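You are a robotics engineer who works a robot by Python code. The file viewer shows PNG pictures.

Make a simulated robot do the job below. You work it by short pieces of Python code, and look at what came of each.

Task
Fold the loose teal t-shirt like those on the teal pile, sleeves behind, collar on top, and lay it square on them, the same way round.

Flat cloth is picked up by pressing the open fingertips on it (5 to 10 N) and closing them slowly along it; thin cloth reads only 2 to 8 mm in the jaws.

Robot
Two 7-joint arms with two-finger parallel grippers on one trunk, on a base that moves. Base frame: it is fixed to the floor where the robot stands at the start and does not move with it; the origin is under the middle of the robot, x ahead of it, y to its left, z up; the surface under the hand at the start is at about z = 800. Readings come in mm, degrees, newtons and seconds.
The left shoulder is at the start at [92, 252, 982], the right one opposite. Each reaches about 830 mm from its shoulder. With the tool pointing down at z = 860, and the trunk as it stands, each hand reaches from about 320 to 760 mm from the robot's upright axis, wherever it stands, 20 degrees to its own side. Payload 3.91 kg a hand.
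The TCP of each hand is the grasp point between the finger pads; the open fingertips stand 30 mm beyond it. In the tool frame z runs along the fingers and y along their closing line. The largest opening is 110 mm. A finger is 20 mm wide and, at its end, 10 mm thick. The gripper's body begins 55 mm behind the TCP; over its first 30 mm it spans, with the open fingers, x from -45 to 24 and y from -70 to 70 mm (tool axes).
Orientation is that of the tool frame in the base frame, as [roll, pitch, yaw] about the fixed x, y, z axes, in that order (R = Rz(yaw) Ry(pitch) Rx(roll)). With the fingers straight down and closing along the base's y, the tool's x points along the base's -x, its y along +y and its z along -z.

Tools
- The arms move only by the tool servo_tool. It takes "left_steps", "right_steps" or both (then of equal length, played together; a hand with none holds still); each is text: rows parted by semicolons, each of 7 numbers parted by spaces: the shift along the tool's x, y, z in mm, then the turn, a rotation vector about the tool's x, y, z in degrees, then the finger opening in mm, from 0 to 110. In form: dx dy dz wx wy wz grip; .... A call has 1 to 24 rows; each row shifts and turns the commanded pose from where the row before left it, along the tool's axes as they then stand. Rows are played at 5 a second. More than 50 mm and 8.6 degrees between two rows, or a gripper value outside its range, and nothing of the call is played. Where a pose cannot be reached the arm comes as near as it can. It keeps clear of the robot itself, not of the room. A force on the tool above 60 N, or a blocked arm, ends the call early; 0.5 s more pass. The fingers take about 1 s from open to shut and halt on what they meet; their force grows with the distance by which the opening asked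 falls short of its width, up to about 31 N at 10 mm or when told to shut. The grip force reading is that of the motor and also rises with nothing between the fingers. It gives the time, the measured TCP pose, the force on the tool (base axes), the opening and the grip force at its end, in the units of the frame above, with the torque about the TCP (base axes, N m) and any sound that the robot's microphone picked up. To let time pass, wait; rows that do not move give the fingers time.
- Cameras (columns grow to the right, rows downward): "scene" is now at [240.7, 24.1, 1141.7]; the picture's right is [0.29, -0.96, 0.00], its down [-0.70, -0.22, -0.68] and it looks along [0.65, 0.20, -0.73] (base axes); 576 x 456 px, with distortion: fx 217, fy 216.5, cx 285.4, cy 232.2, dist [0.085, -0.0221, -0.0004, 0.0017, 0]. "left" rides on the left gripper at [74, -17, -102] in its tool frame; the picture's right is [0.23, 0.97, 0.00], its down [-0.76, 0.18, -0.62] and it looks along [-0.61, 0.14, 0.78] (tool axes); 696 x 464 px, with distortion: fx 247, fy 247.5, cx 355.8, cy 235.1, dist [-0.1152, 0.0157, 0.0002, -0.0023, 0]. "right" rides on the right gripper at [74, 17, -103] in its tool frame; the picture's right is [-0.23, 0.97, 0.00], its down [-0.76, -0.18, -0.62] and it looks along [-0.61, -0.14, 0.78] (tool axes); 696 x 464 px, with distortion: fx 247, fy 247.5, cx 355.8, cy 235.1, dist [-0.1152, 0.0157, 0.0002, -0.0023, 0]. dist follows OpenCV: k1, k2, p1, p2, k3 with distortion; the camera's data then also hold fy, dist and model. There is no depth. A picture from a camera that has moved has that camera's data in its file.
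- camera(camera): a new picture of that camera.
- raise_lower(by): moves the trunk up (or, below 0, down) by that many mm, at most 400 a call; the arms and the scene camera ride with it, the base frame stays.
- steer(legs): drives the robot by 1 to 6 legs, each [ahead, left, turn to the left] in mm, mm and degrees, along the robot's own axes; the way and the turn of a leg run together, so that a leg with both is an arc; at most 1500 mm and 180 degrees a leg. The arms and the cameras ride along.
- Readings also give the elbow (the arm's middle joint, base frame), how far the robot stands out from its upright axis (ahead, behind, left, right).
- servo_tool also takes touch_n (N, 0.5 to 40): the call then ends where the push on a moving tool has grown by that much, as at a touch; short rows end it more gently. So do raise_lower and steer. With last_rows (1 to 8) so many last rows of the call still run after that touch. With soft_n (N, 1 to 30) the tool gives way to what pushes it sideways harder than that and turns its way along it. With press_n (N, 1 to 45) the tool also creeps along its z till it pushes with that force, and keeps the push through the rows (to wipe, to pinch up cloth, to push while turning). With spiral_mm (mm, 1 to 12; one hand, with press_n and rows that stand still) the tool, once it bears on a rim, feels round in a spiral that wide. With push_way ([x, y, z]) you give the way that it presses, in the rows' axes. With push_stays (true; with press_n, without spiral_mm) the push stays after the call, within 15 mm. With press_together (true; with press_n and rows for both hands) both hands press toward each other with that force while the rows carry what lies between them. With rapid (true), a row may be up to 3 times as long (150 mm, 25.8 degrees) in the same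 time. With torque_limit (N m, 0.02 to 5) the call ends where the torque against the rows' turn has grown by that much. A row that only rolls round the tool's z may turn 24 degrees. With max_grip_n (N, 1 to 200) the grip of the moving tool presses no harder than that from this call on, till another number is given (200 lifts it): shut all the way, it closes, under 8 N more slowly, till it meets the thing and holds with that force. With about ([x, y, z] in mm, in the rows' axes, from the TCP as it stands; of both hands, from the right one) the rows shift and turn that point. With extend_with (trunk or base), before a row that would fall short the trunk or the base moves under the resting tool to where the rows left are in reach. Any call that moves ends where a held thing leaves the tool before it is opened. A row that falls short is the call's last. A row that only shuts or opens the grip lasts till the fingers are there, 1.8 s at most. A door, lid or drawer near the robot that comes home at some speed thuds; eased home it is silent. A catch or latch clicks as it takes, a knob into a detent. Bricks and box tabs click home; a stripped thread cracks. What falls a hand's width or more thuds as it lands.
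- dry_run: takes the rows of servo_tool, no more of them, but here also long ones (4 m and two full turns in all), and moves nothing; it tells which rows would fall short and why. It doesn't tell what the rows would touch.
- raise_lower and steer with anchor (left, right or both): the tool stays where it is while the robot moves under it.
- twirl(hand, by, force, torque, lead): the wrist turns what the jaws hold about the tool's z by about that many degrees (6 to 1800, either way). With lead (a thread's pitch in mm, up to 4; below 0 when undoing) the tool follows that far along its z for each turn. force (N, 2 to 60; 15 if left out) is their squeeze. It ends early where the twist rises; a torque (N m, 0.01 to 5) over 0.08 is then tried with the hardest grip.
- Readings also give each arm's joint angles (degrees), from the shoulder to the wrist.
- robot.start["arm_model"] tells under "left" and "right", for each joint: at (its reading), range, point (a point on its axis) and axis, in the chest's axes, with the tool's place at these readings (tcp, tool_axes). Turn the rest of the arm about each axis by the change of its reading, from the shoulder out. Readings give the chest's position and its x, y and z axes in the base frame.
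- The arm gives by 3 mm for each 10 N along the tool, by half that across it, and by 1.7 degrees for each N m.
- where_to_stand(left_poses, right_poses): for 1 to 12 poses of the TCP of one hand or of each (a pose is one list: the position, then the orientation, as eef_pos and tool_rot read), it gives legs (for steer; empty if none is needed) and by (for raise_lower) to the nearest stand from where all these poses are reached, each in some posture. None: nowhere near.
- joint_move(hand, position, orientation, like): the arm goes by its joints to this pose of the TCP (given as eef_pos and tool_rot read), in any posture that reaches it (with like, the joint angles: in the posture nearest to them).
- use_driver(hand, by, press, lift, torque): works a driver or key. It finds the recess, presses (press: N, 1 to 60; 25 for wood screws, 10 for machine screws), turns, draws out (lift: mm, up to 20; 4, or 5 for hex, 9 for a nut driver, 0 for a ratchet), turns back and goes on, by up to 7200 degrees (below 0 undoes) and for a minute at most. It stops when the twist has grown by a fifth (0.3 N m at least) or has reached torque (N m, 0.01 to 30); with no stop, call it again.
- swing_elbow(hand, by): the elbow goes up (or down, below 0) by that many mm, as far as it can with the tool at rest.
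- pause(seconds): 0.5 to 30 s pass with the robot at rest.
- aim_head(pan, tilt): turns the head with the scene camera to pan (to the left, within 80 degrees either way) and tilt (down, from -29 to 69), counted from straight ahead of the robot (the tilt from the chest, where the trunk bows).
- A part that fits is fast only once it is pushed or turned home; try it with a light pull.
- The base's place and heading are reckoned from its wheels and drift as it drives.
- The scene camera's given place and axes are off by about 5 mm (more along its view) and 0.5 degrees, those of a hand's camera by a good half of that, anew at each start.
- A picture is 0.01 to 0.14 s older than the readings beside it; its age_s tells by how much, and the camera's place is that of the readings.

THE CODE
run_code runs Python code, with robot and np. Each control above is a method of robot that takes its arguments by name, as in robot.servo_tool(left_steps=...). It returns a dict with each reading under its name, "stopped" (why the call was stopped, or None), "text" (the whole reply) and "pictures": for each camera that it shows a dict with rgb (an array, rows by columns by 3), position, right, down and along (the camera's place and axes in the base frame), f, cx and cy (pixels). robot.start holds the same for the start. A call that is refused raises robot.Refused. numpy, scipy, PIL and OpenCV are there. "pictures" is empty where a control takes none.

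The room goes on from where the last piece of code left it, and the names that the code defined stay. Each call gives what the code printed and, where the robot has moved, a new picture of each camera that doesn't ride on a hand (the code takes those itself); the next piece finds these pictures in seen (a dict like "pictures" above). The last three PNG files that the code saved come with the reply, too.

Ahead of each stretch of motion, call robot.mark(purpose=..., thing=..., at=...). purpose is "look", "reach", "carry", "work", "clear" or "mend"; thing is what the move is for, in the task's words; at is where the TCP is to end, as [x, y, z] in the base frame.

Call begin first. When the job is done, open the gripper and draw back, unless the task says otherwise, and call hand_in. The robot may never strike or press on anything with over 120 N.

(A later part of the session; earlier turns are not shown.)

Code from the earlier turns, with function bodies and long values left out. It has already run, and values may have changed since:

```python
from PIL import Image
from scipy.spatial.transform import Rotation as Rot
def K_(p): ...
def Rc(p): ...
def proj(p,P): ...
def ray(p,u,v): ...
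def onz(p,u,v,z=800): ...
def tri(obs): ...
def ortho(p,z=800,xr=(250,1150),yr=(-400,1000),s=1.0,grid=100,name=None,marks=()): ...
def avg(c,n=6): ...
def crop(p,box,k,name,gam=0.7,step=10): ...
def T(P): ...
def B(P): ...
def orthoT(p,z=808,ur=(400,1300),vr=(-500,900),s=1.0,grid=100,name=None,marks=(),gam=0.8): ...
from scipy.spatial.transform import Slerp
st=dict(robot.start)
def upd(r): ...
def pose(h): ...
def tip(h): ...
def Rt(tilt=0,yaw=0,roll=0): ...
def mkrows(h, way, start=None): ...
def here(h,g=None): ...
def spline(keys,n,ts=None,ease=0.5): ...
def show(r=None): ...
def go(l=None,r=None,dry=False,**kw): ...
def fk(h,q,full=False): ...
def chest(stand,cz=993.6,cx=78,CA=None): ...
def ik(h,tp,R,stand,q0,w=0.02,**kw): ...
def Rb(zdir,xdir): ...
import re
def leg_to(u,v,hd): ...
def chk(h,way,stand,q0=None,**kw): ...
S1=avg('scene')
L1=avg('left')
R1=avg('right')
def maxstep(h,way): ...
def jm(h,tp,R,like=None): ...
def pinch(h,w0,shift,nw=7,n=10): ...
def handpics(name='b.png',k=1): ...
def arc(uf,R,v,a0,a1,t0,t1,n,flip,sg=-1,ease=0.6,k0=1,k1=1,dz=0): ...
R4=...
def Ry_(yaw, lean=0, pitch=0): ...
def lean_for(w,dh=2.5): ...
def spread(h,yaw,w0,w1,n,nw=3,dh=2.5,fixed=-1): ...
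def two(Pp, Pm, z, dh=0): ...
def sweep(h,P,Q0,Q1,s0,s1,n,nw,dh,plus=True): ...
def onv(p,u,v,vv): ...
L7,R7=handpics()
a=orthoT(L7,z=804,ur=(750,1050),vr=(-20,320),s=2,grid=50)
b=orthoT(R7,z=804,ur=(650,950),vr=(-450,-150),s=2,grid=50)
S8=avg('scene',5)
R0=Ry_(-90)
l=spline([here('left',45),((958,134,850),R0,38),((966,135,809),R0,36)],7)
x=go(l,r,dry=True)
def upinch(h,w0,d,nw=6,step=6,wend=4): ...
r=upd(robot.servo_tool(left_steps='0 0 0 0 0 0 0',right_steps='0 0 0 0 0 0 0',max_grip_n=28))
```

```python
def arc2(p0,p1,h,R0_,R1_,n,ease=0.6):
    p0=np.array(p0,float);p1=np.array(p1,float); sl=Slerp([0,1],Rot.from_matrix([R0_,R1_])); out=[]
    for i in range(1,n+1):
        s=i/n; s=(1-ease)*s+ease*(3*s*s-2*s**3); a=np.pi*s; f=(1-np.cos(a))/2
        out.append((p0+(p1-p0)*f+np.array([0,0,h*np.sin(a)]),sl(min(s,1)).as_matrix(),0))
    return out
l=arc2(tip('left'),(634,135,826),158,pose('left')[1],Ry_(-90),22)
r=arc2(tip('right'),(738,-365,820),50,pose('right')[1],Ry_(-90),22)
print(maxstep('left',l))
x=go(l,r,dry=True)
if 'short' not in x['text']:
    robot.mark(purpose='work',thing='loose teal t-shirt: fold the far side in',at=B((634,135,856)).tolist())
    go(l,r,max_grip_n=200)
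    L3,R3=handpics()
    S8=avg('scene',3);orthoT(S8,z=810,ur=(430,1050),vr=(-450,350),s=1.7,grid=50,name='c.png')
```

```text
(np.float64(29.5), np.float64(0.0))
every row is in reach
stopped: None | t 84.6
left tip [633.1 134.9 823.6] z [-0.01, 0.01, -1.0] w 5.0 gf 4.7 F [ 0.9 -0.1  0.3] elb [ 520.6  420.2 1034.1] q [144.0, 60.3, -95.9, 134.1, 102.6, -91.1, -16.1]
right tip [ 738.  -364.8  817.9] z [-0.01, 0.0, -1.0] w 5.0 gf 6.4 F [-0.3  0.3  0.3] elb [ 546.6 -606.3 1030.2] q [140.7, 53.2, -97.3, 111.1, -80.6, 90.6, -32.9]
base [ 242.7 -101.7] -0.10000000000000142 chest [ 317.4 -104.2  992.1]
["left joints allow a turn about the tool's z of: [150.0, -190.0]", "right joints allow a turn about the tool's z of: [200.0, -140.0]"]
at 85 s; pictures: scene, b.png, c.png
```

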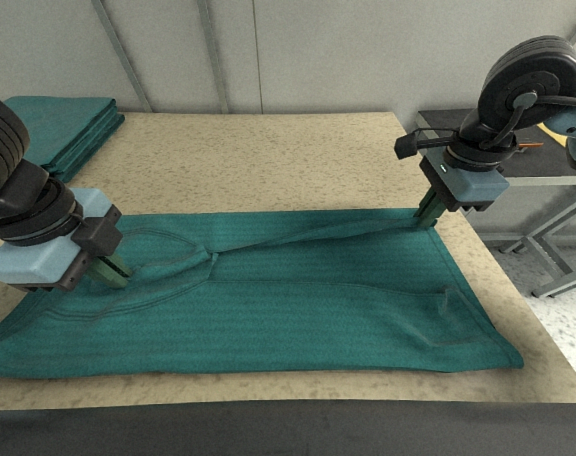

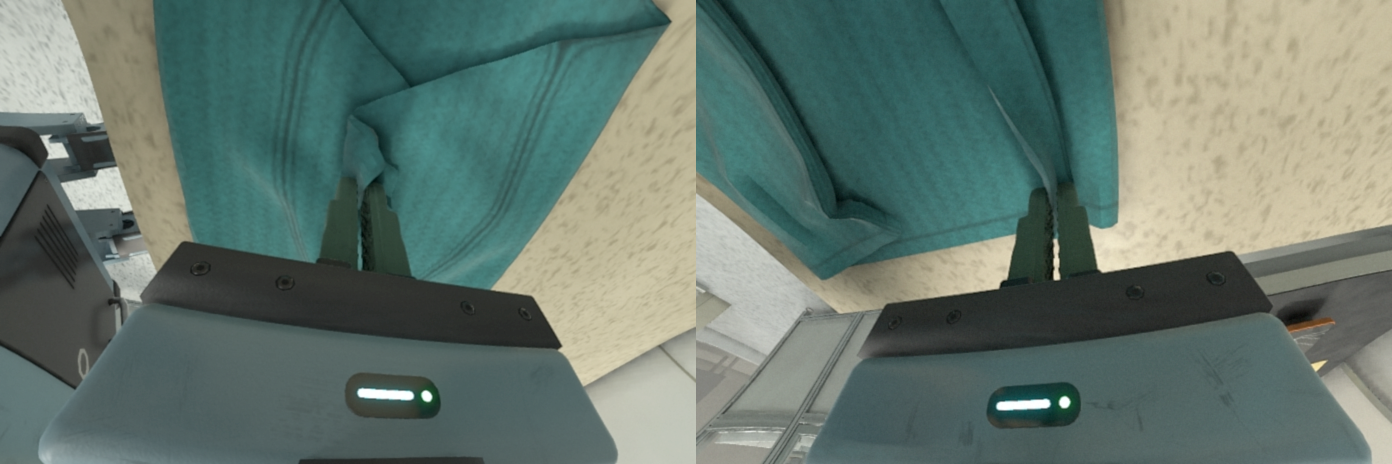

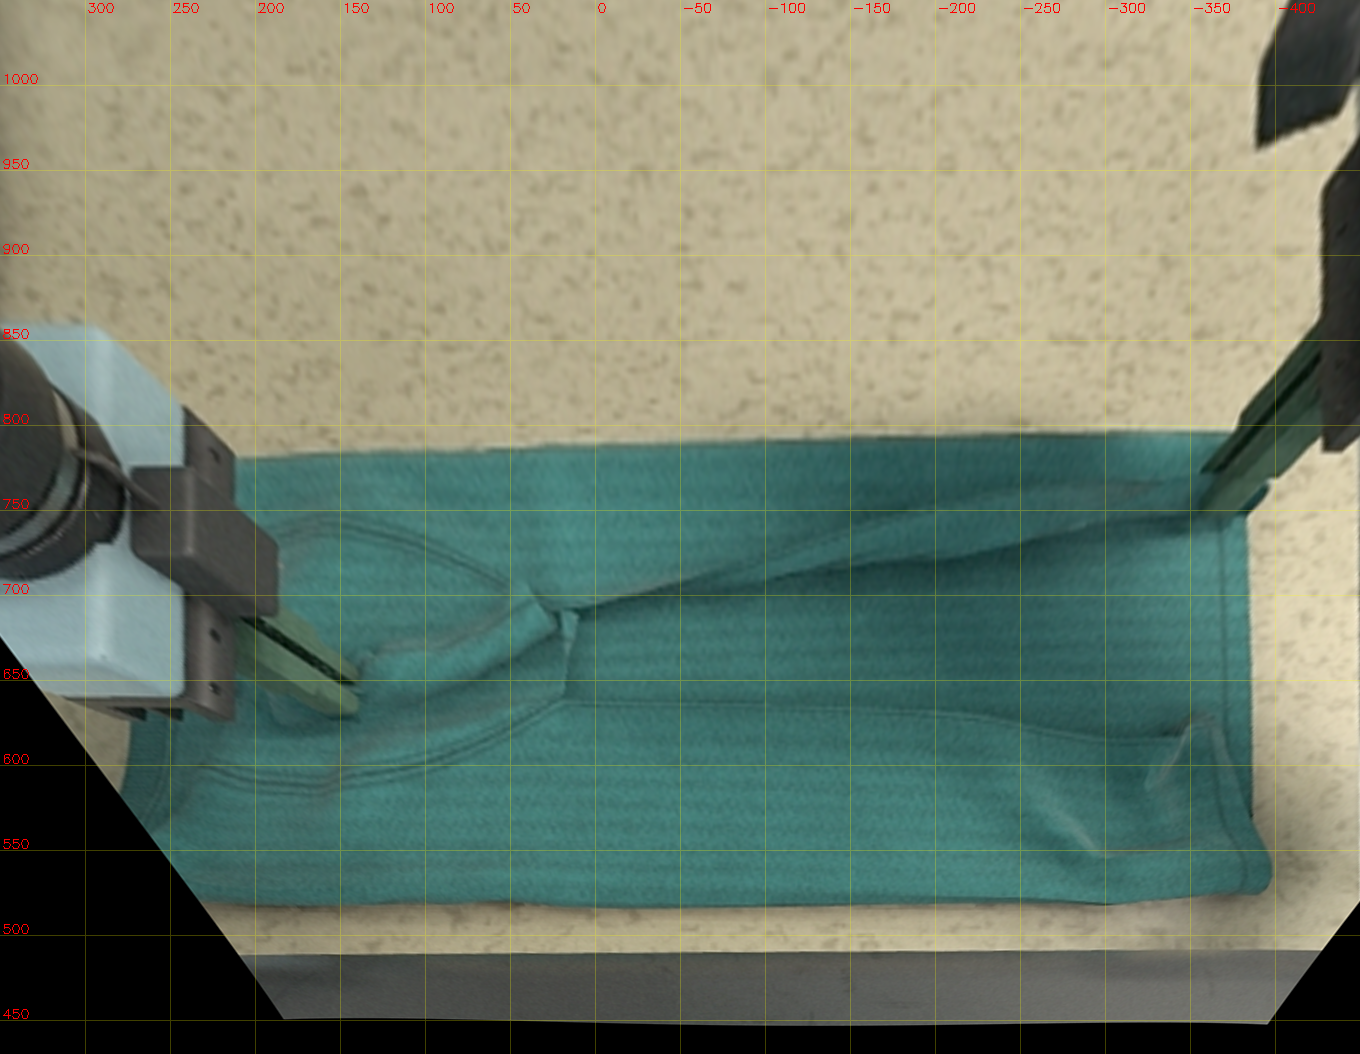

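```python
tl,tr=tip('left'),tip('right')
robot.mark(purpose='clear',thing='far flap of the t-shirt',at=B((655,135,880)).tolist())
l=[(tl+(0,0,-4),R0,0),(tl+(0,0,-7),R0,0),(tl+(-5,0,-7),R0,15),(tl+(-11,0,-7),R0,28),(tl+(-11,0,-7),R0,28),(tl+(-11,0,0),R0,28),(tl+(-8,0,14),R0,28),(tl+(4,0,26),R0,22),(tl+(20,0,28),R0,16)]
r=[(tr+(-2,0,-3),R0,0),(tr+(-4,0,-5),R0,0),(tr+(-9,0,-5),R0,15),(tr+(-15,0,-5),R0,28),(tr+(-15,0,-5),R0,28),(tr+(-15,0,2),R0,28),(tr+(-12,0,16),R0,28),(tr+(0,0,28),R0,22),(tr+(16,0,30),R0,16)]
go(l,r)
L3,R3=handpics()
S8=avg('scene',3);orthoT(S8,z=812,ur=(430,1050),vr=(-450,350),s=1.7,grid=50,name='c.png')
a=orthoT(L3,z=815,ur=(500,820),vr=(-20,320),s=2,grid=50);b=orthoT(R3,z=812,ur=(500,820),vr=(-450,-150),s=2,grid=50)
Image.fromarray(np.hstack([a,b])).save('a.png')
```

```text
stopped: None | t 86.9
left tip [653.5 134.8 851.9] z [0.0, -0.0, -1.0] w 16.2 gf 0.0 F [ 0.6  0.5 -0.4] elb [ 525.   414.5 1046. ] q [146.9, 58.7, -94.6, 128.9, 106.0, -93.1, -19.3]
right tip [ 753.6 -364.9  847.9] z [-0.01, -0.01, -1.0] w 16.0 gf 0.0 F [-0.4  0.2 -0.2] elb [ 554.6 -597.3 1040.2] q [142.3, 50.8, -94.9, 106.3, -78.6, 94.5, -35.0]
base [ 242.7 -101.7] -0.10000000000000142 chest [ 317.4 -104.2  992.1]
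["left joints allow a turn about the tool's z of: [150.0, -190.0]", "right joints allow a turn about the tool's z of: [210.0, -130.0]"]
at 87 s; pictures: scene, b.png, c.png, a.png
```

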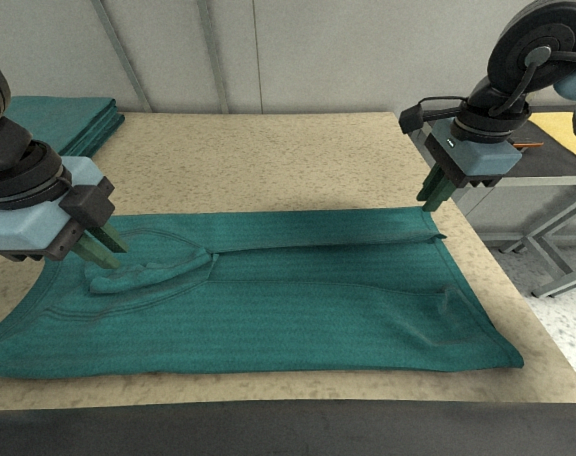

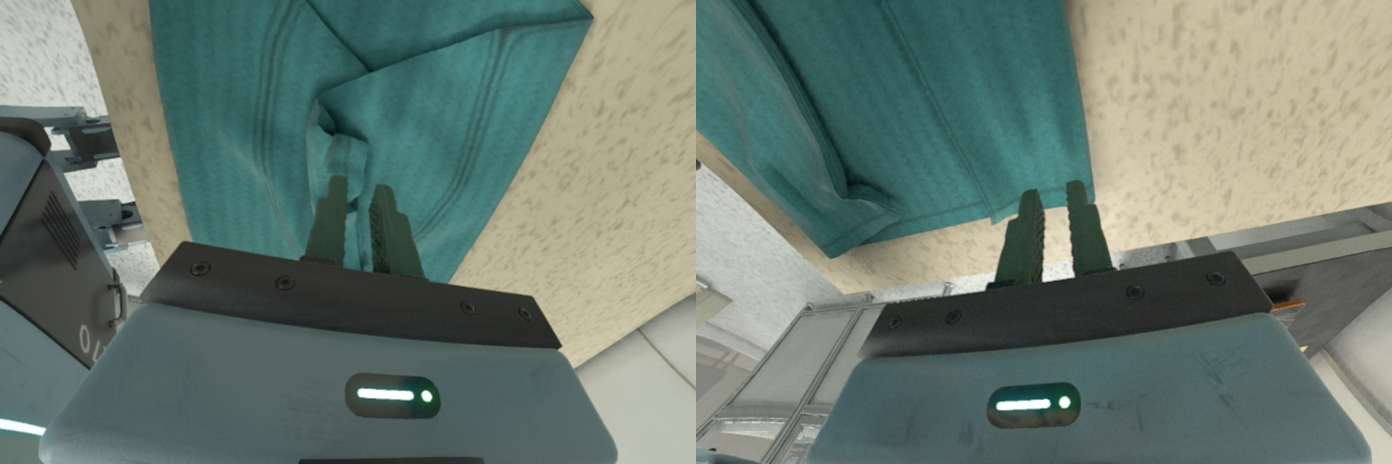

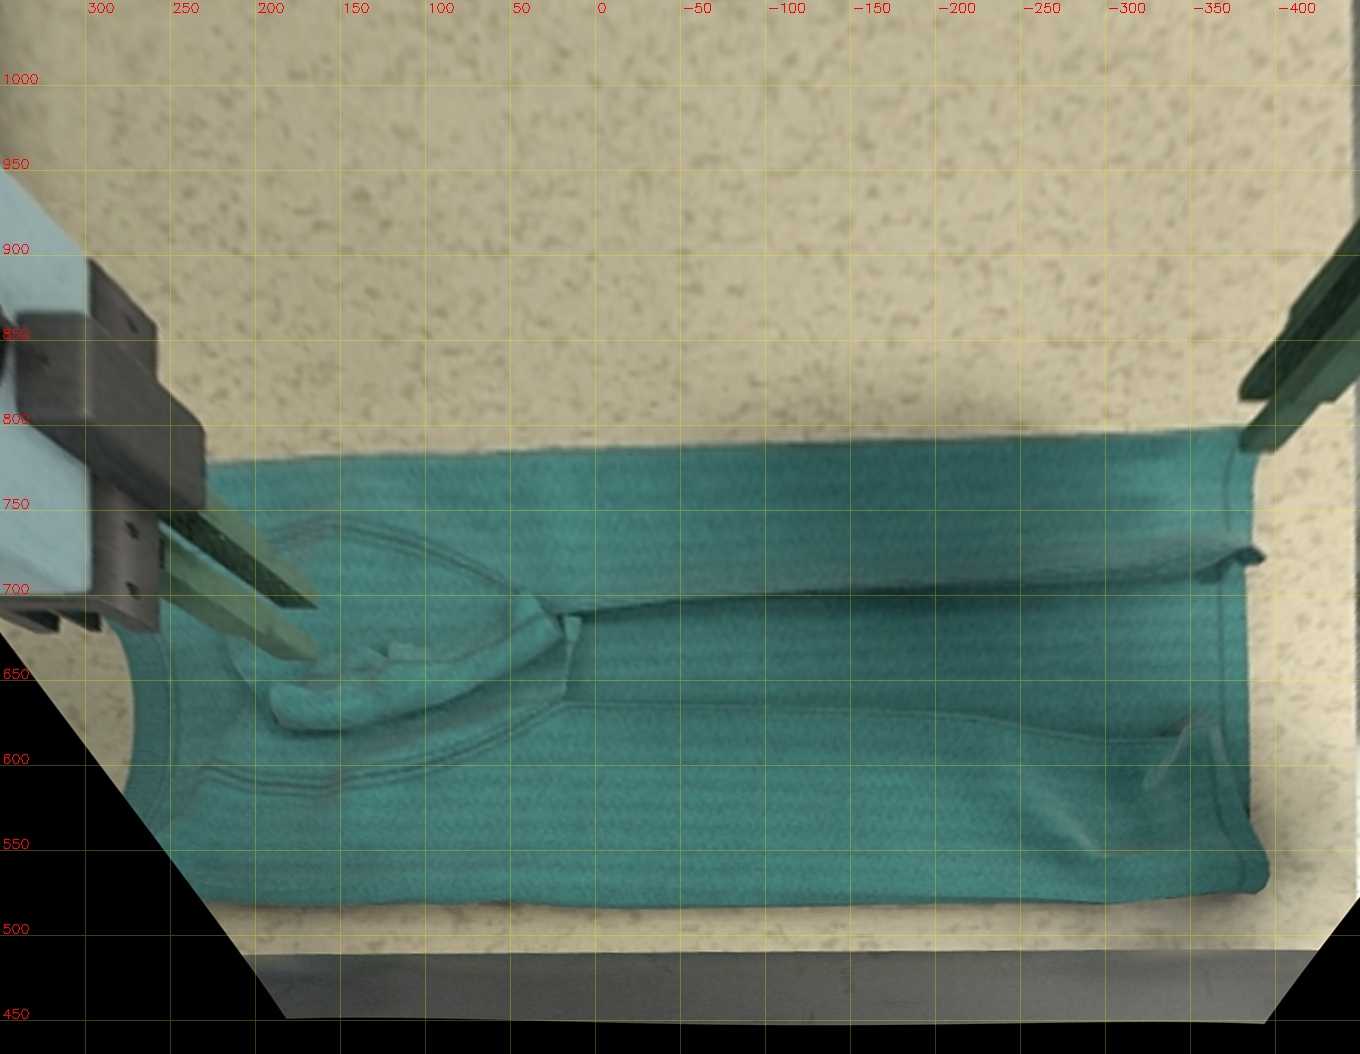

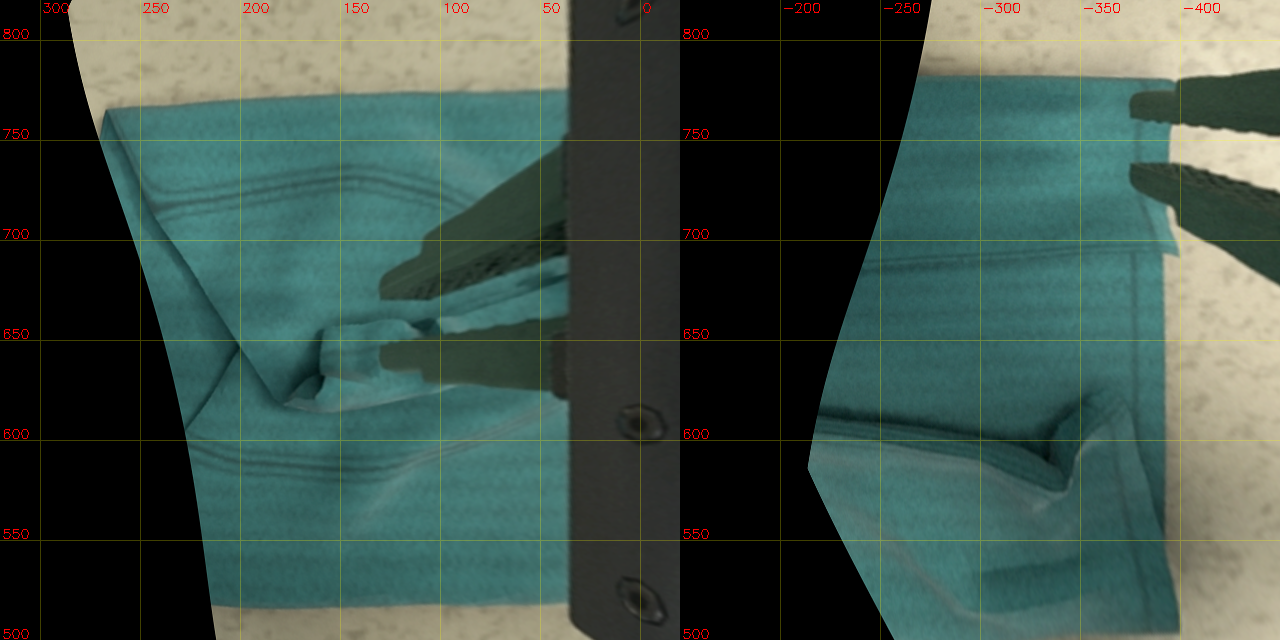

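```python
def curstand():
    b=st['robot x, y, heading']; p=T([b[0],b[1],0]); return (p[0],p[1],b[2]-17)
def emu(way,sd):
    c=curstand(); Rz=Rot.from_euler('z',c[2]-sd[2],degrees=True).as_matrix()
    return [(Rz@(np.asarray(t,float)-(sd[0],sd[1],0))+(c[0],c[1],0),Rz@R,g) for t,R,g in way]
def dry_at(items):
    # items: list of (stand, leftpose, rightpose)
    l=[emu([a],s)[0] for s,a,b in items]; r=[emu([b],s)[0] for s,a,b in items]
    x=robot.dry_run(left_steps=mkrows('left',l),right_steps=mkrows('right',r))
    return re.sub(r'; (no clear|another|the last pose|it does|with extend)[^)]*\)',')',x['text'])
def Rw(yaw,tu=0,tv=0):
    # downward pose with table yaw, then fingers tipped toward +u by tu and toward +v by tv
    return Rot.from_euler('x',tv,degrees=True).as_matrix()@Rot.from_euler('y',-tu,degrees=True).as_matrix()@Rt(0,yaw)
print(Rw(0,20,0)[:,2].round(2).tolist(),Rw(0,0,20)[:,2].round(2).tolist())
def flipkeys(u0,v1,v2,hd,H=1050,vc=130,tf=15):
    s1=(u0,v1,hd); s2=(u0,v2,hd)
    P=lambda v,z,tu,tv: (((540,v,z),Rw(0,0,tv),0),((745,v-10,z),Rw(-180,tu,tv),0))
    it=[(s1,*P(260,890,0,0)),(s1,*P(260,808,0,0)),(s1,*P(225,930,tf*.6,0)),(s1,*P(vc,H,tf,5)),
        (s2,*P(-122-vc,H,tf,5)),(s2,*P(-345,930,tf*.6,15)),(s2,*P(-366,825,0,30)),(s2,*P(-380,815,0,0))]
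    return it
for u0 in (130,170):
  for hd in (0,20,35):
    for v1 in (60,160):
        sh=(v1-(122+260))
        print(u0,hd,v1,dry_at(flipkeys(u0,v1,sh,hd)).replace('\n',' | '))
```

```text
[0.34, 0.0, -0.94] [0.0, 0.34, -0.94]
130 0 60 left hand would fall short: row 4, 5, 6, 7 (row 4: the arm would meet the robot's body; short by 52.0 mm and 1.0 degrees) | right hand would fall short: row 1, 2, 3, 4 (row 1: the arm would meet the robot's body; short by 124.0 mm and 24.0 degrees)
130 0 160 left hand would fall short: row 4, 5, 6, 7, 8 (row 4: the arm would meet the robot's body; short by 58.0 mm and 2.0 degrees) | right hand would fall short: row 1, 2, 3 (row 1: the arm would meet the robot's body; short by 38.0 mm and 9.0 degrees)
130 20 60 left hand would fall short: row 4, 5, 6, 7, 8 (row 4: the arm would meet the robot's body; short by 37.0 mm and 1.0 degrees)
130 20 160 left hand would fall short: row 4, 5, 6, 7, 8 (row 4: the arm would meet the robot's body; short by 87.0 mm and 2.0 degrees)
130 35 60 left hand would fall short: row 4, 5, 6, 7, 8 (row 4: the arm would meet the robot's body; short by 83.0 mm and 2.0 degrees)
130 35 160 left hand would fall short: row 1, 2, 3, 4, 5, 6, 7, 8 (row 1: the arm would meet the robot's body; short by 7.0 mm and 1.0 degrees)
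170 0 60 left hand would fall short: row 4, 5, 6, 7 (row 4: the arm would meet the robot's body; short by 93.0 mm and 3.0 degrees) | right hand would fall short: row 1, 2, 3, 4 (row 1: the arm would meet the robot's body; short by 104.0 mm and 20.0 degrees)
170 0 160 left hand would fall short: row 4, 5, 6, 7, 8 (row 4: the arm would meet the robot's body; short by 105.0 mm and 3.0 degrees) | right hand would fall short: row 1 (row 1: the arm would meet the robot's body; short by 12.0 mm and 3.0 degrees)
170 20 60 left hand would fall short: row 4, 5, 6, 7, 8 (row 4: the arm would meet the robot's body; short by 92.0 mm and 2.0 degrees)
170 20 160 left hand would fall short: row 4, 5, 6, 7, 8 (row 4: the arm would meet the robot's body; short by 114.0 mm and 3.0 degrees)
170 35 60 left hand would fall short: row 4, 5, 6, 7, 8 (row 4: the arm would meet the robot's body; short by 101.0 mm and 3.0 degrees)
170 35 160 left hand would fall short: row 3, 4, 5, 6, 7, 8 (row 3: the arm would meet the robot's body; short by 40.0 mm and 0.0 degrees)
at 87 s; pictures: scene
```

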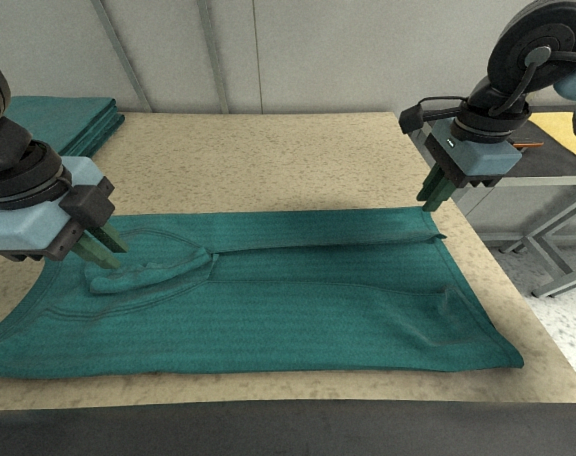

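```python
import time
def stand_for(c,hd,pt):
    a=np.radians(hd); return (pt[0]-c[0]*np.cos(a)+c[1]*np.sin(a), pt[1]-c[0]*np.sin(a)-c[1]*np.cos(a), hd)
def flipkeys(c,hd,H=1050,va=150,vb=-260,tf=20,tg=12,yl=0):
    s1=stand_for(c,hd,(642,va)); s2=stand_for(c,hd,(642,vb))
    P=lambda v,z,tu,tv: (((540,v,z),Rw(yl,0,tv),0),((745,v-10,z),Rw(-180,tu,tv),0))
    it=[(s1,*P(240,900,tg,0)),(s1,*P(260,808,tg,0)),(s1,*P(225,930,tf*.8,0)),(s1,*P(va,H,tf,5)),
        (s2,*P(-345,930,tf*.6,15)),(s2,*P(-366,825,0,30)),(s2,*P(-380,815,0,0))]
    return it,s1,s2
t0=time.time()
for hd in (20,35):
  for c in ((540,0),(570,0),(540,-50),(570,-50),(540,50)):
        it,s1,s2=flipkeys(c,hd)
        print(hd,c,np.round(s1),np.round(s2),dry_at(it).replace('\n',' | ').replace('hand would fall short','').replace(' (1 is at the shoulder)',''))
print(time.time()-t0)
```

```text
20 (540, 0) [135. -35.  20.] [ 135. -445.   20.] left : row 4, 6, 7 (row 4: the arm would meet the robot's body; short by 12.0 mm and 0.0 degrees) | right : row 1, 2, 3 (row 1: the arm would meet the robot's body; short by 13.0 mm and 4.0 degrees)
20 (570, 0) [106. -45.  20.] [ 106. -455.   20.] left : row 6, 7 (row 6: the arm would meet the robot's body; short by 42.0 mm and 6.0 degrees) | right : row 1, 2, 3 (row 1: the arm would meet the robot's body; short by 34.0 mm and 11.0 degrees)
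20 (540, -50) [117.  12.  20.] [ 117. -398.   20.] left : row 5, 6, 7 (row 5: the arm would meet the robot's body; short by 4.0 mm and 0.0 degrees)
20 (570, -50) [89.  2. 20.] [  89. -408.   20.] left : row 6, 7 (row 6: the arm would meet the robot's body; short by 114.0 mm and 15.0 degrees)
20 (540, 50) [152. -82.  20.] [ 152. -492.   20.] left : row 4 (row 4: the arm would meet the robot's body; short by 22.0 mm and 1.0 degrees) | right : row 1, 2, 3, 4 (row 1: the arm would meet the robot's body; short by 51.0 mm and 15.0 degrees)
35 (540, 0) [ 200. -160.   35.] [ 200. -570.   35.] right : row 1, 2 (row 1: the arm would meet the robot's body; short by 5.0 mm and 2.0 degrees)
35 (570, 0) [ 175. -177.   35.] [ 175. -587.   35.] right : row 1, 2, 3 (row 1: the arm would meet the robot's body; short by 27.0 mm and 10.0 degrees)
35 (540, -50) [ 171. -119.   35.] [ 171. -529.   35.] left : row 6, 7 (row 6: the arm would meet the robot's body; short by 48.0 mm and 6.0 degrees)
35 (570, -50) [ 146. -136.   35.] [ 146. -546.   35.] left : row 6, 7 (row 6: the arm would meet the robot's body; short by 45.0 mm and 6.0 degrees)
35 (540, 50) [ 228. -201.   35.] [ 228. -611.   35.] right : row 1, 2, 3, 4 (row 1: the arm would meet the robot's body; short by 39.0 mm and 13.0 degrees)
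4.013088226318359
at 87 s; pictures: scene
```

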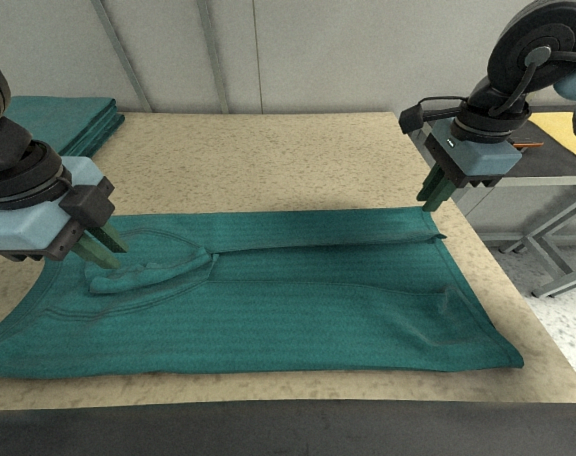

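```python
crop(R4,(230,200,400,320),7,'a.png',step=20)
for off in (-160,-110,110):
    print(off,[(onv(R4,*q,-104.5+off)-(-77,-104.5,0)).round() for q in [(283,256),(298,252),(305,280)]])
a=orthoT(R1,z=0,ur=(-600,1400),vr=(-1800,200),s=.35,grid=200);b=orthoT(S1,z=0,ur=(-600,1400),vr=(-1800,200),s=.35,grid=200)
c=orthoT(R4,z=0,ur=(-600,1400),vr=(-1800,200),s=.35,grid=200);d=orthoT(R7,z=0,ur=(-600,1400),vr=(-1800,200),s=.35,grid=200)
Image.fromarray(np.vstack([np.hstack([a,b]),np.hstack([c,d])])).save('b.png')
a=orthoT(L1,z=0,ur=(-600,1400),vr=(0,2000),s=.35,grid=200);b=orthoT(S1,z=0,ur=(-600,1400),vr=(0,2000),s=.35,grid=200)
Image.fromarray(np.hstack([a,b])).save('c.png')
```

```text
-160 [array([ 548., -160.,  899.]), array([ 527., -160.,  878.]), array([ 506., -160.,  893.])]
-110 [array([ 471., -110.,  828.]), array([ 436., -110.,  794.]), array([ 403., -110.,  819.])]
110 [array([131., 110., 516.]), array([ 39., 110., 425.]), array([-49., 110., 491.])]
at 87 s; pictures: a.png, b.png, c.png
```

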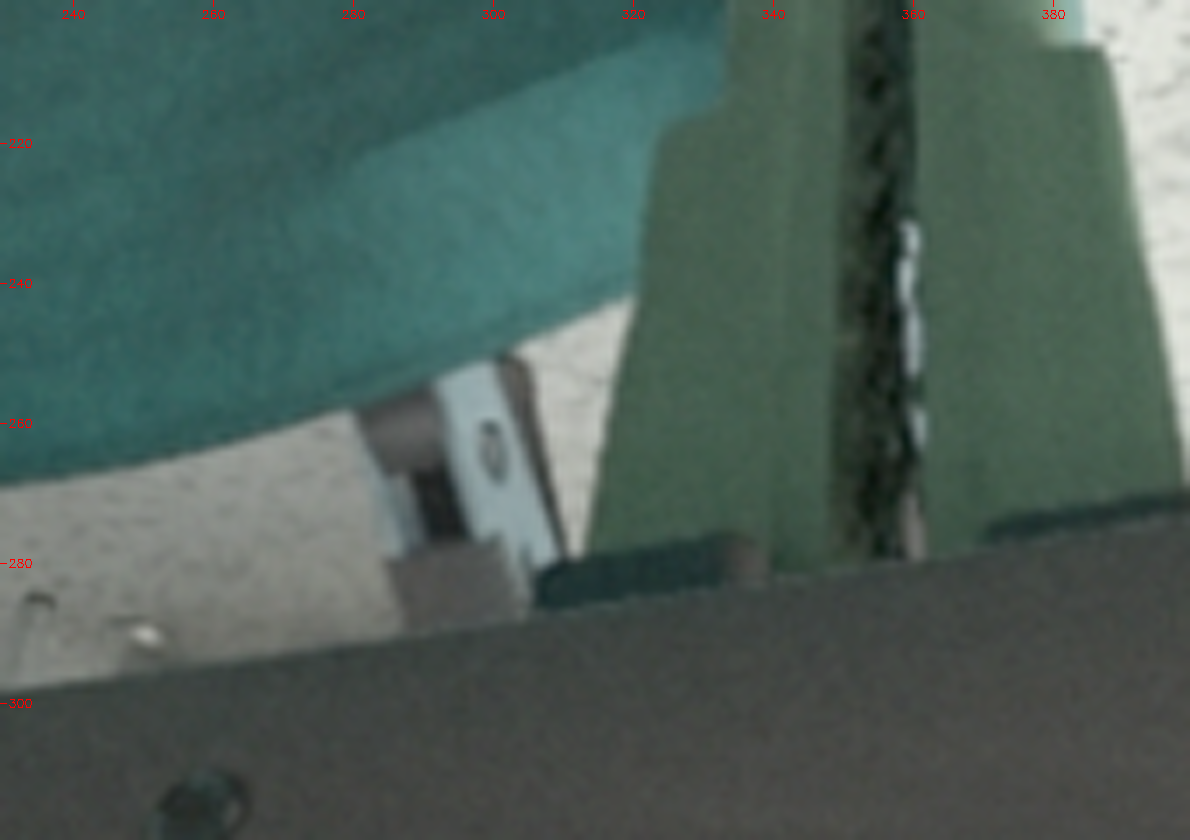

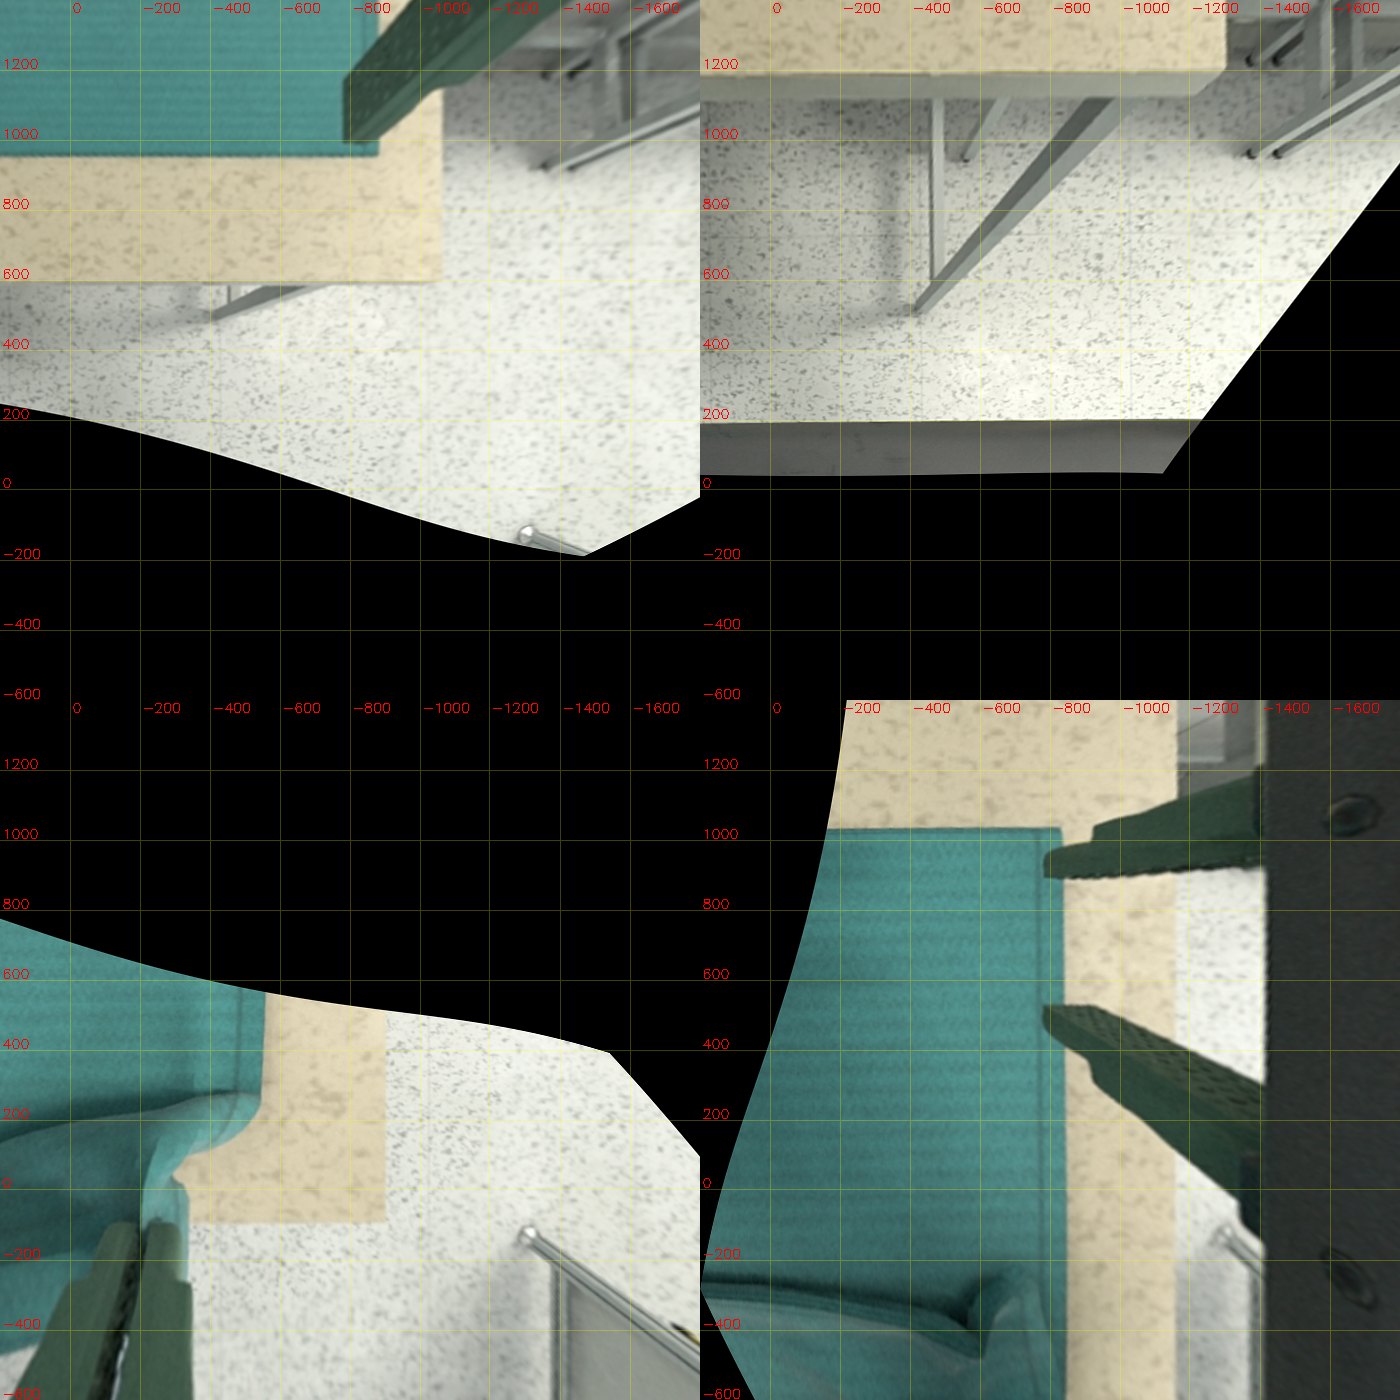

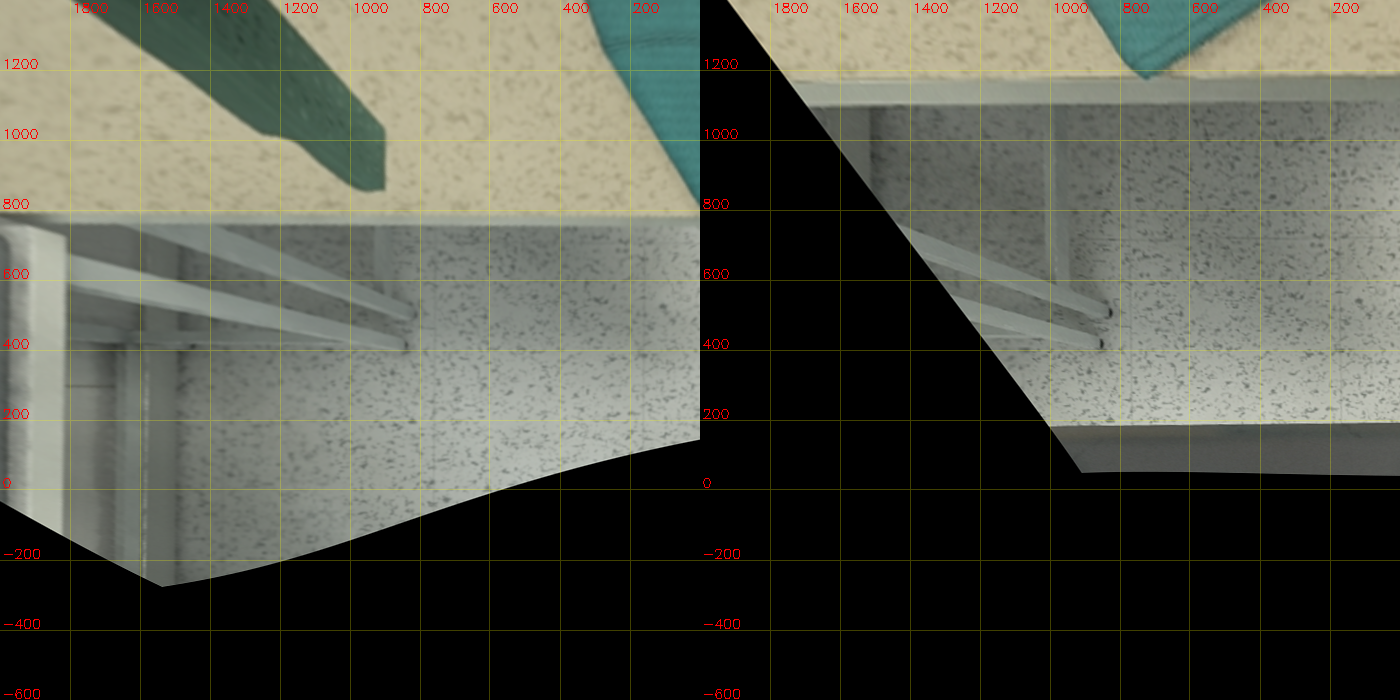

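```python
def flipkeys(c,hd,H=1050,va=150,vb=-260,tf=20,tg=12,tn=0,yl=0):
    s1=stand_for(c,hd,(642,va)); s2=stand_for(c,hd,(642,vb))
    P=lambda v,z,tu,tv,tn=0: (((540,v,z),Rw(yl,tn,tv),0),((745,v-10,z),Rw(-180,tu,tv),0))
    it=[(s1,*P(240,900,tg,0)),(s1,*P(260,808,tg,0)),(s1,*P(225,930,tf*.8,0)),(s1,*P(va,H,tf,5,tn)),
        (s2,*P(-345,930,tf*.6,15)),(s2,*P(-366,825,0,30)),(s2,*P(-380,815,0,0))]
    return it,s1,s2
for hd in (30,35,40):
  for c in ((540,-15),(550,-25),(530,-25)):
    for H,va,vb in ((1060,130,-250),(1040,150,-270)):
        it,s1,s2=flipkeys(c,hd,H,va,vb,tg=15)
        print(hd,c,H,np.round(s1),np.round(s2),dry_at(it).replace('\n',' | ').replace('hand would fall short','').replace(' (1 is at the shoulder)','').replace("the arm would meet the robot's body",'body'))
```

```text
30 (540, -15) 1060 [ 167. -127.   30.] [ 167. -507.   30.] left : row 4, 6, 7 (row 4: body; short by 6.0 mm and 0.0 degrees) | right : row 1, 2, 3 (row 1: body; short by 13.0 mm and 5.0 degrees)
30 (540, -15) 1040 [ 167. -107.   30.] [ 167. -527.   30.] left : row 6 (row 6: body; short by 13.0 mm and 2.0 degrees)
30 (550, -25) 1060 [ 153. -123.   30.] [ 153. -503.   30.] left : row 6, 7 (row 6: body; short by 47.0 mm and 6.0 degrees) | right : row 1, 2, 3 (row 1: body; short by 14.0 mm and 5.0 degrees)
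30 (550, -25) 1040 [ 153. -103.   30.] [ 153. -523.   30.] left : row 6 (row 6: body; short by 25.0 mm and 3.0 degrees)
30 (530, -25) 1060 [ 171. -113.   30.] [ 171. -493.   30.] left : row 4, 5, 6, 7 (row 4: body; short by 18.0 mm and 1.0 degrees)
30 (530, -25) 1040 [171. -93.  30.] [ 171. -513.   30.] left : row 6 (row 6: body; short by 28.0 mm and 4.0 degrees)
35 (540, -15) 1060 [ 191. -167.   35.] [ 191. -547.   35.] left : row 4, 6 (row 4: body; short by 5.0 mm and 0.0 degrees) | right : row 1, 2, 3 (row 1: body; short by 11.0 mm and 4.0 degrees)
35 (540, -15) 1040 [ 191. -147.   35.] [ 191. -567.   35.] every row is in reach
35 (550, -25) 1060 [ 177. -165.   35.] [ 177. -545.   35.] left : row 6 (row 6: body; short by 26.0 mm and 4.0 degrees) | right : row 1, 2, 3 (row 1: body; short by 12.0 mm and 5.0 degrees)
35 (550, -25) 1040 [ 177. -145.   35.] [ 177. -565.   35.] left : row 6 (row 6: body; short by 6.0 mm and 1.0 degrees)
35 (530, -25) 1060 [ 194. -154.   35.] [ 194. -534.   35.] left : row 4, 5, 6 (row 4: body; short by 9.0 mm and 0.0 degrees)
35 (530, -25) 1040 [ 194. -134.   35.] [ 194. -554.   35.] left : row 6 (row 6: body; short by 11.0 mm and 1.0 degrees)
40 (540, -15) 1060 [ 219. -206.   40.] [ 219. -586.   40.] right : row 1, 2, 3 (row 1: body; short by 9.0 mm and 4.0 degrees)
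40 (540, -15) 1040 [ 219. -186.   40.] [ 219. -606.   40.] every row is in reach
40 (550, -25) 1060 [ 205. -204.   40.] [ 205. -584.   40.] left : row 6 (row 6: body; short by 8.0 mm and 1.0 degrees) | right : row 1, 2, 3 (row 1: body; short by 10.0 mm and 4.0 degrees)
40 (550, -25) 1040 [ 205. -184.   40.] [ 205. -604.   40.] every row is in reach
40 (530, -25) 1060 [ 220. -192.   40.] [ 220. -572.   40.] left : row 4, 5, 6 (row 4: body; short by 10.0 mm and 0.0 degrees)
40 (530, -25) 1040 [ 220. -172.   40.] [ 220. -592.   40.] every row is in reach
at 87 s; pictures: scene
```

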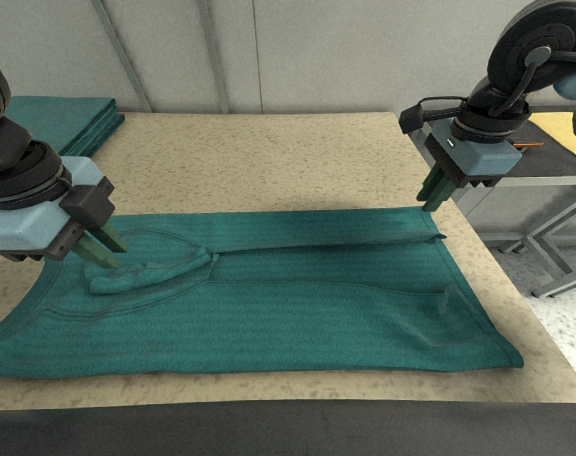

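```python
def short(t): return t.replace('\n',' | ').replace('hand would fall short','').replace(' (1 is at the shoulder)','').replace("the arm would meet the robot's body",'body')
def PP(v,z,tu=15,tv=0,tn=0,g=0): return (((540,v,z),Rw(0,tn,tv),g),((745,v-10,z),Rw(-180,tu,tv),g))
for u0 in (160,185):
  for v0 in (-140,-170):
    for h,tn in ((200,0),(200,-10),(230,-10)):
        s1=(u0,v0,35)
        it=[(s1,*PP(250,890)),(s1,*PP(260,808)),(s1,*PP(190,807+h/2,15,0,tn/2)),(s1,*PP(243-h*.7,807+h,15,5,tn))]
        print('A',s1,h,tn,short(dry_at(it)))
for u0 in (160,185):
  for v0 in (-570,-610):
    for h,tn in ((200,0),(230,-10)):
        s2=(u0,v0,35)
        it=[((185,-145,35),*PP(200,950)),(s2,*PP(-61-(329-h),807+h,15,5,tn)),(s2,*PP(-280,910,15,15)),(s2,*PP(-366,825,10,30)),(s2,*PP(-400,812,0,0)),(s2,*PP(-350,812,0,0))]
        print('B',s2,h,tn,short(dry_at(it)))
```

```text
A (160, -140, 35) 200 0 every row is in reach
A (160, -140, 35) 200 -10 every row is in reach
A (160, -140, 35) 230 -10 every row is in reach
A (160, -170, 35) 200 0 right : row 1, 2, 3 (row 1: body; short by 28.0 mm and 10.0 degrees)
A (160, -170, 35) 200 -10 right : row 1, 2, 3 (row 1: body; short by 28.0 mm and 10.0 degrees)
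A (160, -170, 35) 230 -10 right : row 1, 2, 3 (row 1: body; short by 28.0 mm and 10.0 degrees)
A (185, -140, 35) 200 0 every row is in reach
A (185, -140, 35) 200 -10 every row is in reach
A (185, -140, 35) 230 -10 every row is in reach
A (185, -170, 35) 200 0 right : row 1, 2 (row 1: body; short by 22.0 mm and 8.0 degrees)
A (185, -170, 35) 200 -10 right : row 1, 2 (row 1: body; short by 22.0 mm and 8.0 degrees)
A (185, -170, 35) 230 -10 right : row 1, 2, 3 (row 1: body; short by 22.0 mm and 8.0 degrees)
B (160, -570, 35) 200 0 right : row 2 (row 2: body; short by 4.0 mm and 0.0 degrees)
B (160, -570, 35) 230 -10 left : row 4 (row 4: body; short by 9.0 mm and 1.0 degrees) | right : row 2 (row 2: body; short by 55.0 mm and 3.0 degrees)
B (160, -610, 35) 200 0 right : row 2 (row 2: body; short by 49.0 mm and 3.0 degrees)
B (160, -610, 35) 230 -10 right : row 2, 3 (row 2: body; short by 91.0 mm and 4.0 degrees)
B (185, -570, 35) 200 0 every row is in reach
B (185, -570, 35) 230 -10 right : row 2 (row 2: body; short by 48.0 mm and 3.0 degrees)
B (185, -610, 35) 200 0 right : row 2 (row 2: body; short by 42.0 mm and 2.0 degrees)
B (185, -610, 35) 230 -10 right : row 2, 3 (row 2: body; short by 87.0 mm and 4.0 degrees)
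at 87 s; pictures: scene
```

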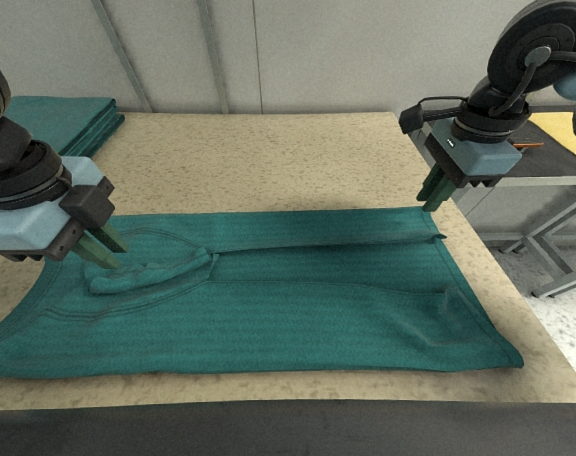

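```python
s1=(180,-135,35)
a,b=PP(235,885,15,0,0,38)
a=emu([a],s1)[0];b=emu([b],s1)[0]; print(a[0],b[0])
l=spline([here('left'),(tip('left')+(25,-12,35),Ry_(-78),22),a],14,ts=[0,.25,1],ease=0.3)
r=spline([here('right'),(tip('right')+(30,25,35),Ry_(-110),22),b],18,ts=[0,.18,1],ease=0.2); l+=[l[-1]]*4
print(maxstep('left',l),maxstep('right',r))
l=spline([here('left'),(tip('left')+(25,-12,35),Ry_(-78),22),a],18,ts=[0,.25,1],ease=0.3)
x=go(l,r,dry=True); print(leg_to(*s1))
```

```text
[750.  -6. 885.] [ 911.9 -132.   885. ]
(np.float64(17.2), np.float64(4.7)) (np.float64(19.1), np.float64(7.9))
every row is in reach
[-70.8778230234249, -13.185270555913197, 35.1]
at 87 s; pictures: scene
```

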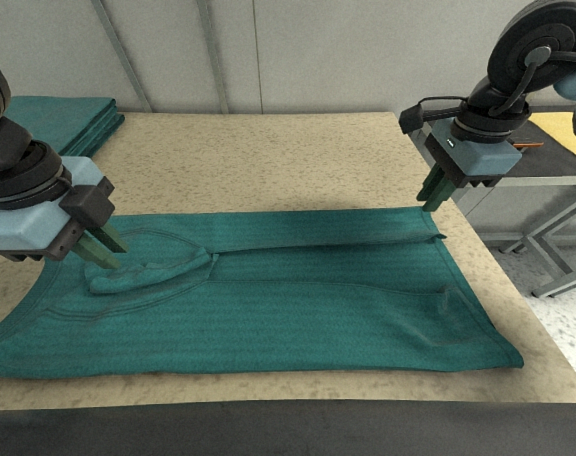

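```python
robot.mark(purpose='reach',thing='shoulders of the t-shirt',at=B((540,235,915)).tolist())
go(l,r)
r_=upd(robot.steer(legs=[leg_to(*s1)])); show(r_)
L9,R9=handpics()
S9=avg('scene',4);orthoT(S9,z=808,ur=(430,1050),vr=(-450,350),s=1.7,grid=50,name='c.png')
a=orthoT(L9,z=806,ur=(470,830),vr=(100,400),s=2,grid=50);b=orthoT(R9,z=806,ur=(470,830),vr=(100,400),s=2,grid=50)
Image.fromarray(np.hstack([a,b])).save('a.png')
```

```text
stopped: None | t 91.0
left tip [750.6  -5.7 885.1] z [-0.0, -0.0, -1.0] w 37.2 gf 0.0 F [ 0.9  0.1 -0.3] elb [ 622.2  273.9 1096.1] q [149.5, 27.8, -98.0, 99.3, 110.5, -89.8, 35.5]
right tip [ 912.  -131.9  886.4] z [0.21, -0.15, -0.97] w 37.5 gf 0.1 F [-0.2  0.3  0. ] elb [ 648.4 -317.4 1079.1] q [145.1, -2.0, -103.0, 50.6, -82.3, 90.3, 85.1]
base [ 242.7 -101.7] -0.10000000000000142 chest [ 317.4 -103.8  993.1]
["left joints allow a turn about the tool's z of: [210.0, -140.0]", "right joints allow a turn about the tool's z of: [90.0, -250.0]"]
stopped: None | t 93.1
left tip [542.4 234.4 884.8] z [-0.0, -0.0, -1.0] w 37.2 gf 0.0 F [ 0.7  0.6 -0.3] elb [ 276.5  391.3 1096. ] q [149.5, 27.9, -98.0, 99.4, 110.5, -89.7, 35.4]
right tip [747.1 222.9 885.6] z [0.26, 0.0, -0.97] w 37.5 gf 0.1 F [-0.4  0.   0.1] elb [ 637.3  -80.8 1079.1] q [145.1, -1.9, -103.0, 51.0, -82.3, 90.2, 85.2]
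base [ 182.7 -135.5] 34.5 chest [243.3 -93.6 992.9]
at 93 s; pictures: scene, b.png, c.png, a.png
```

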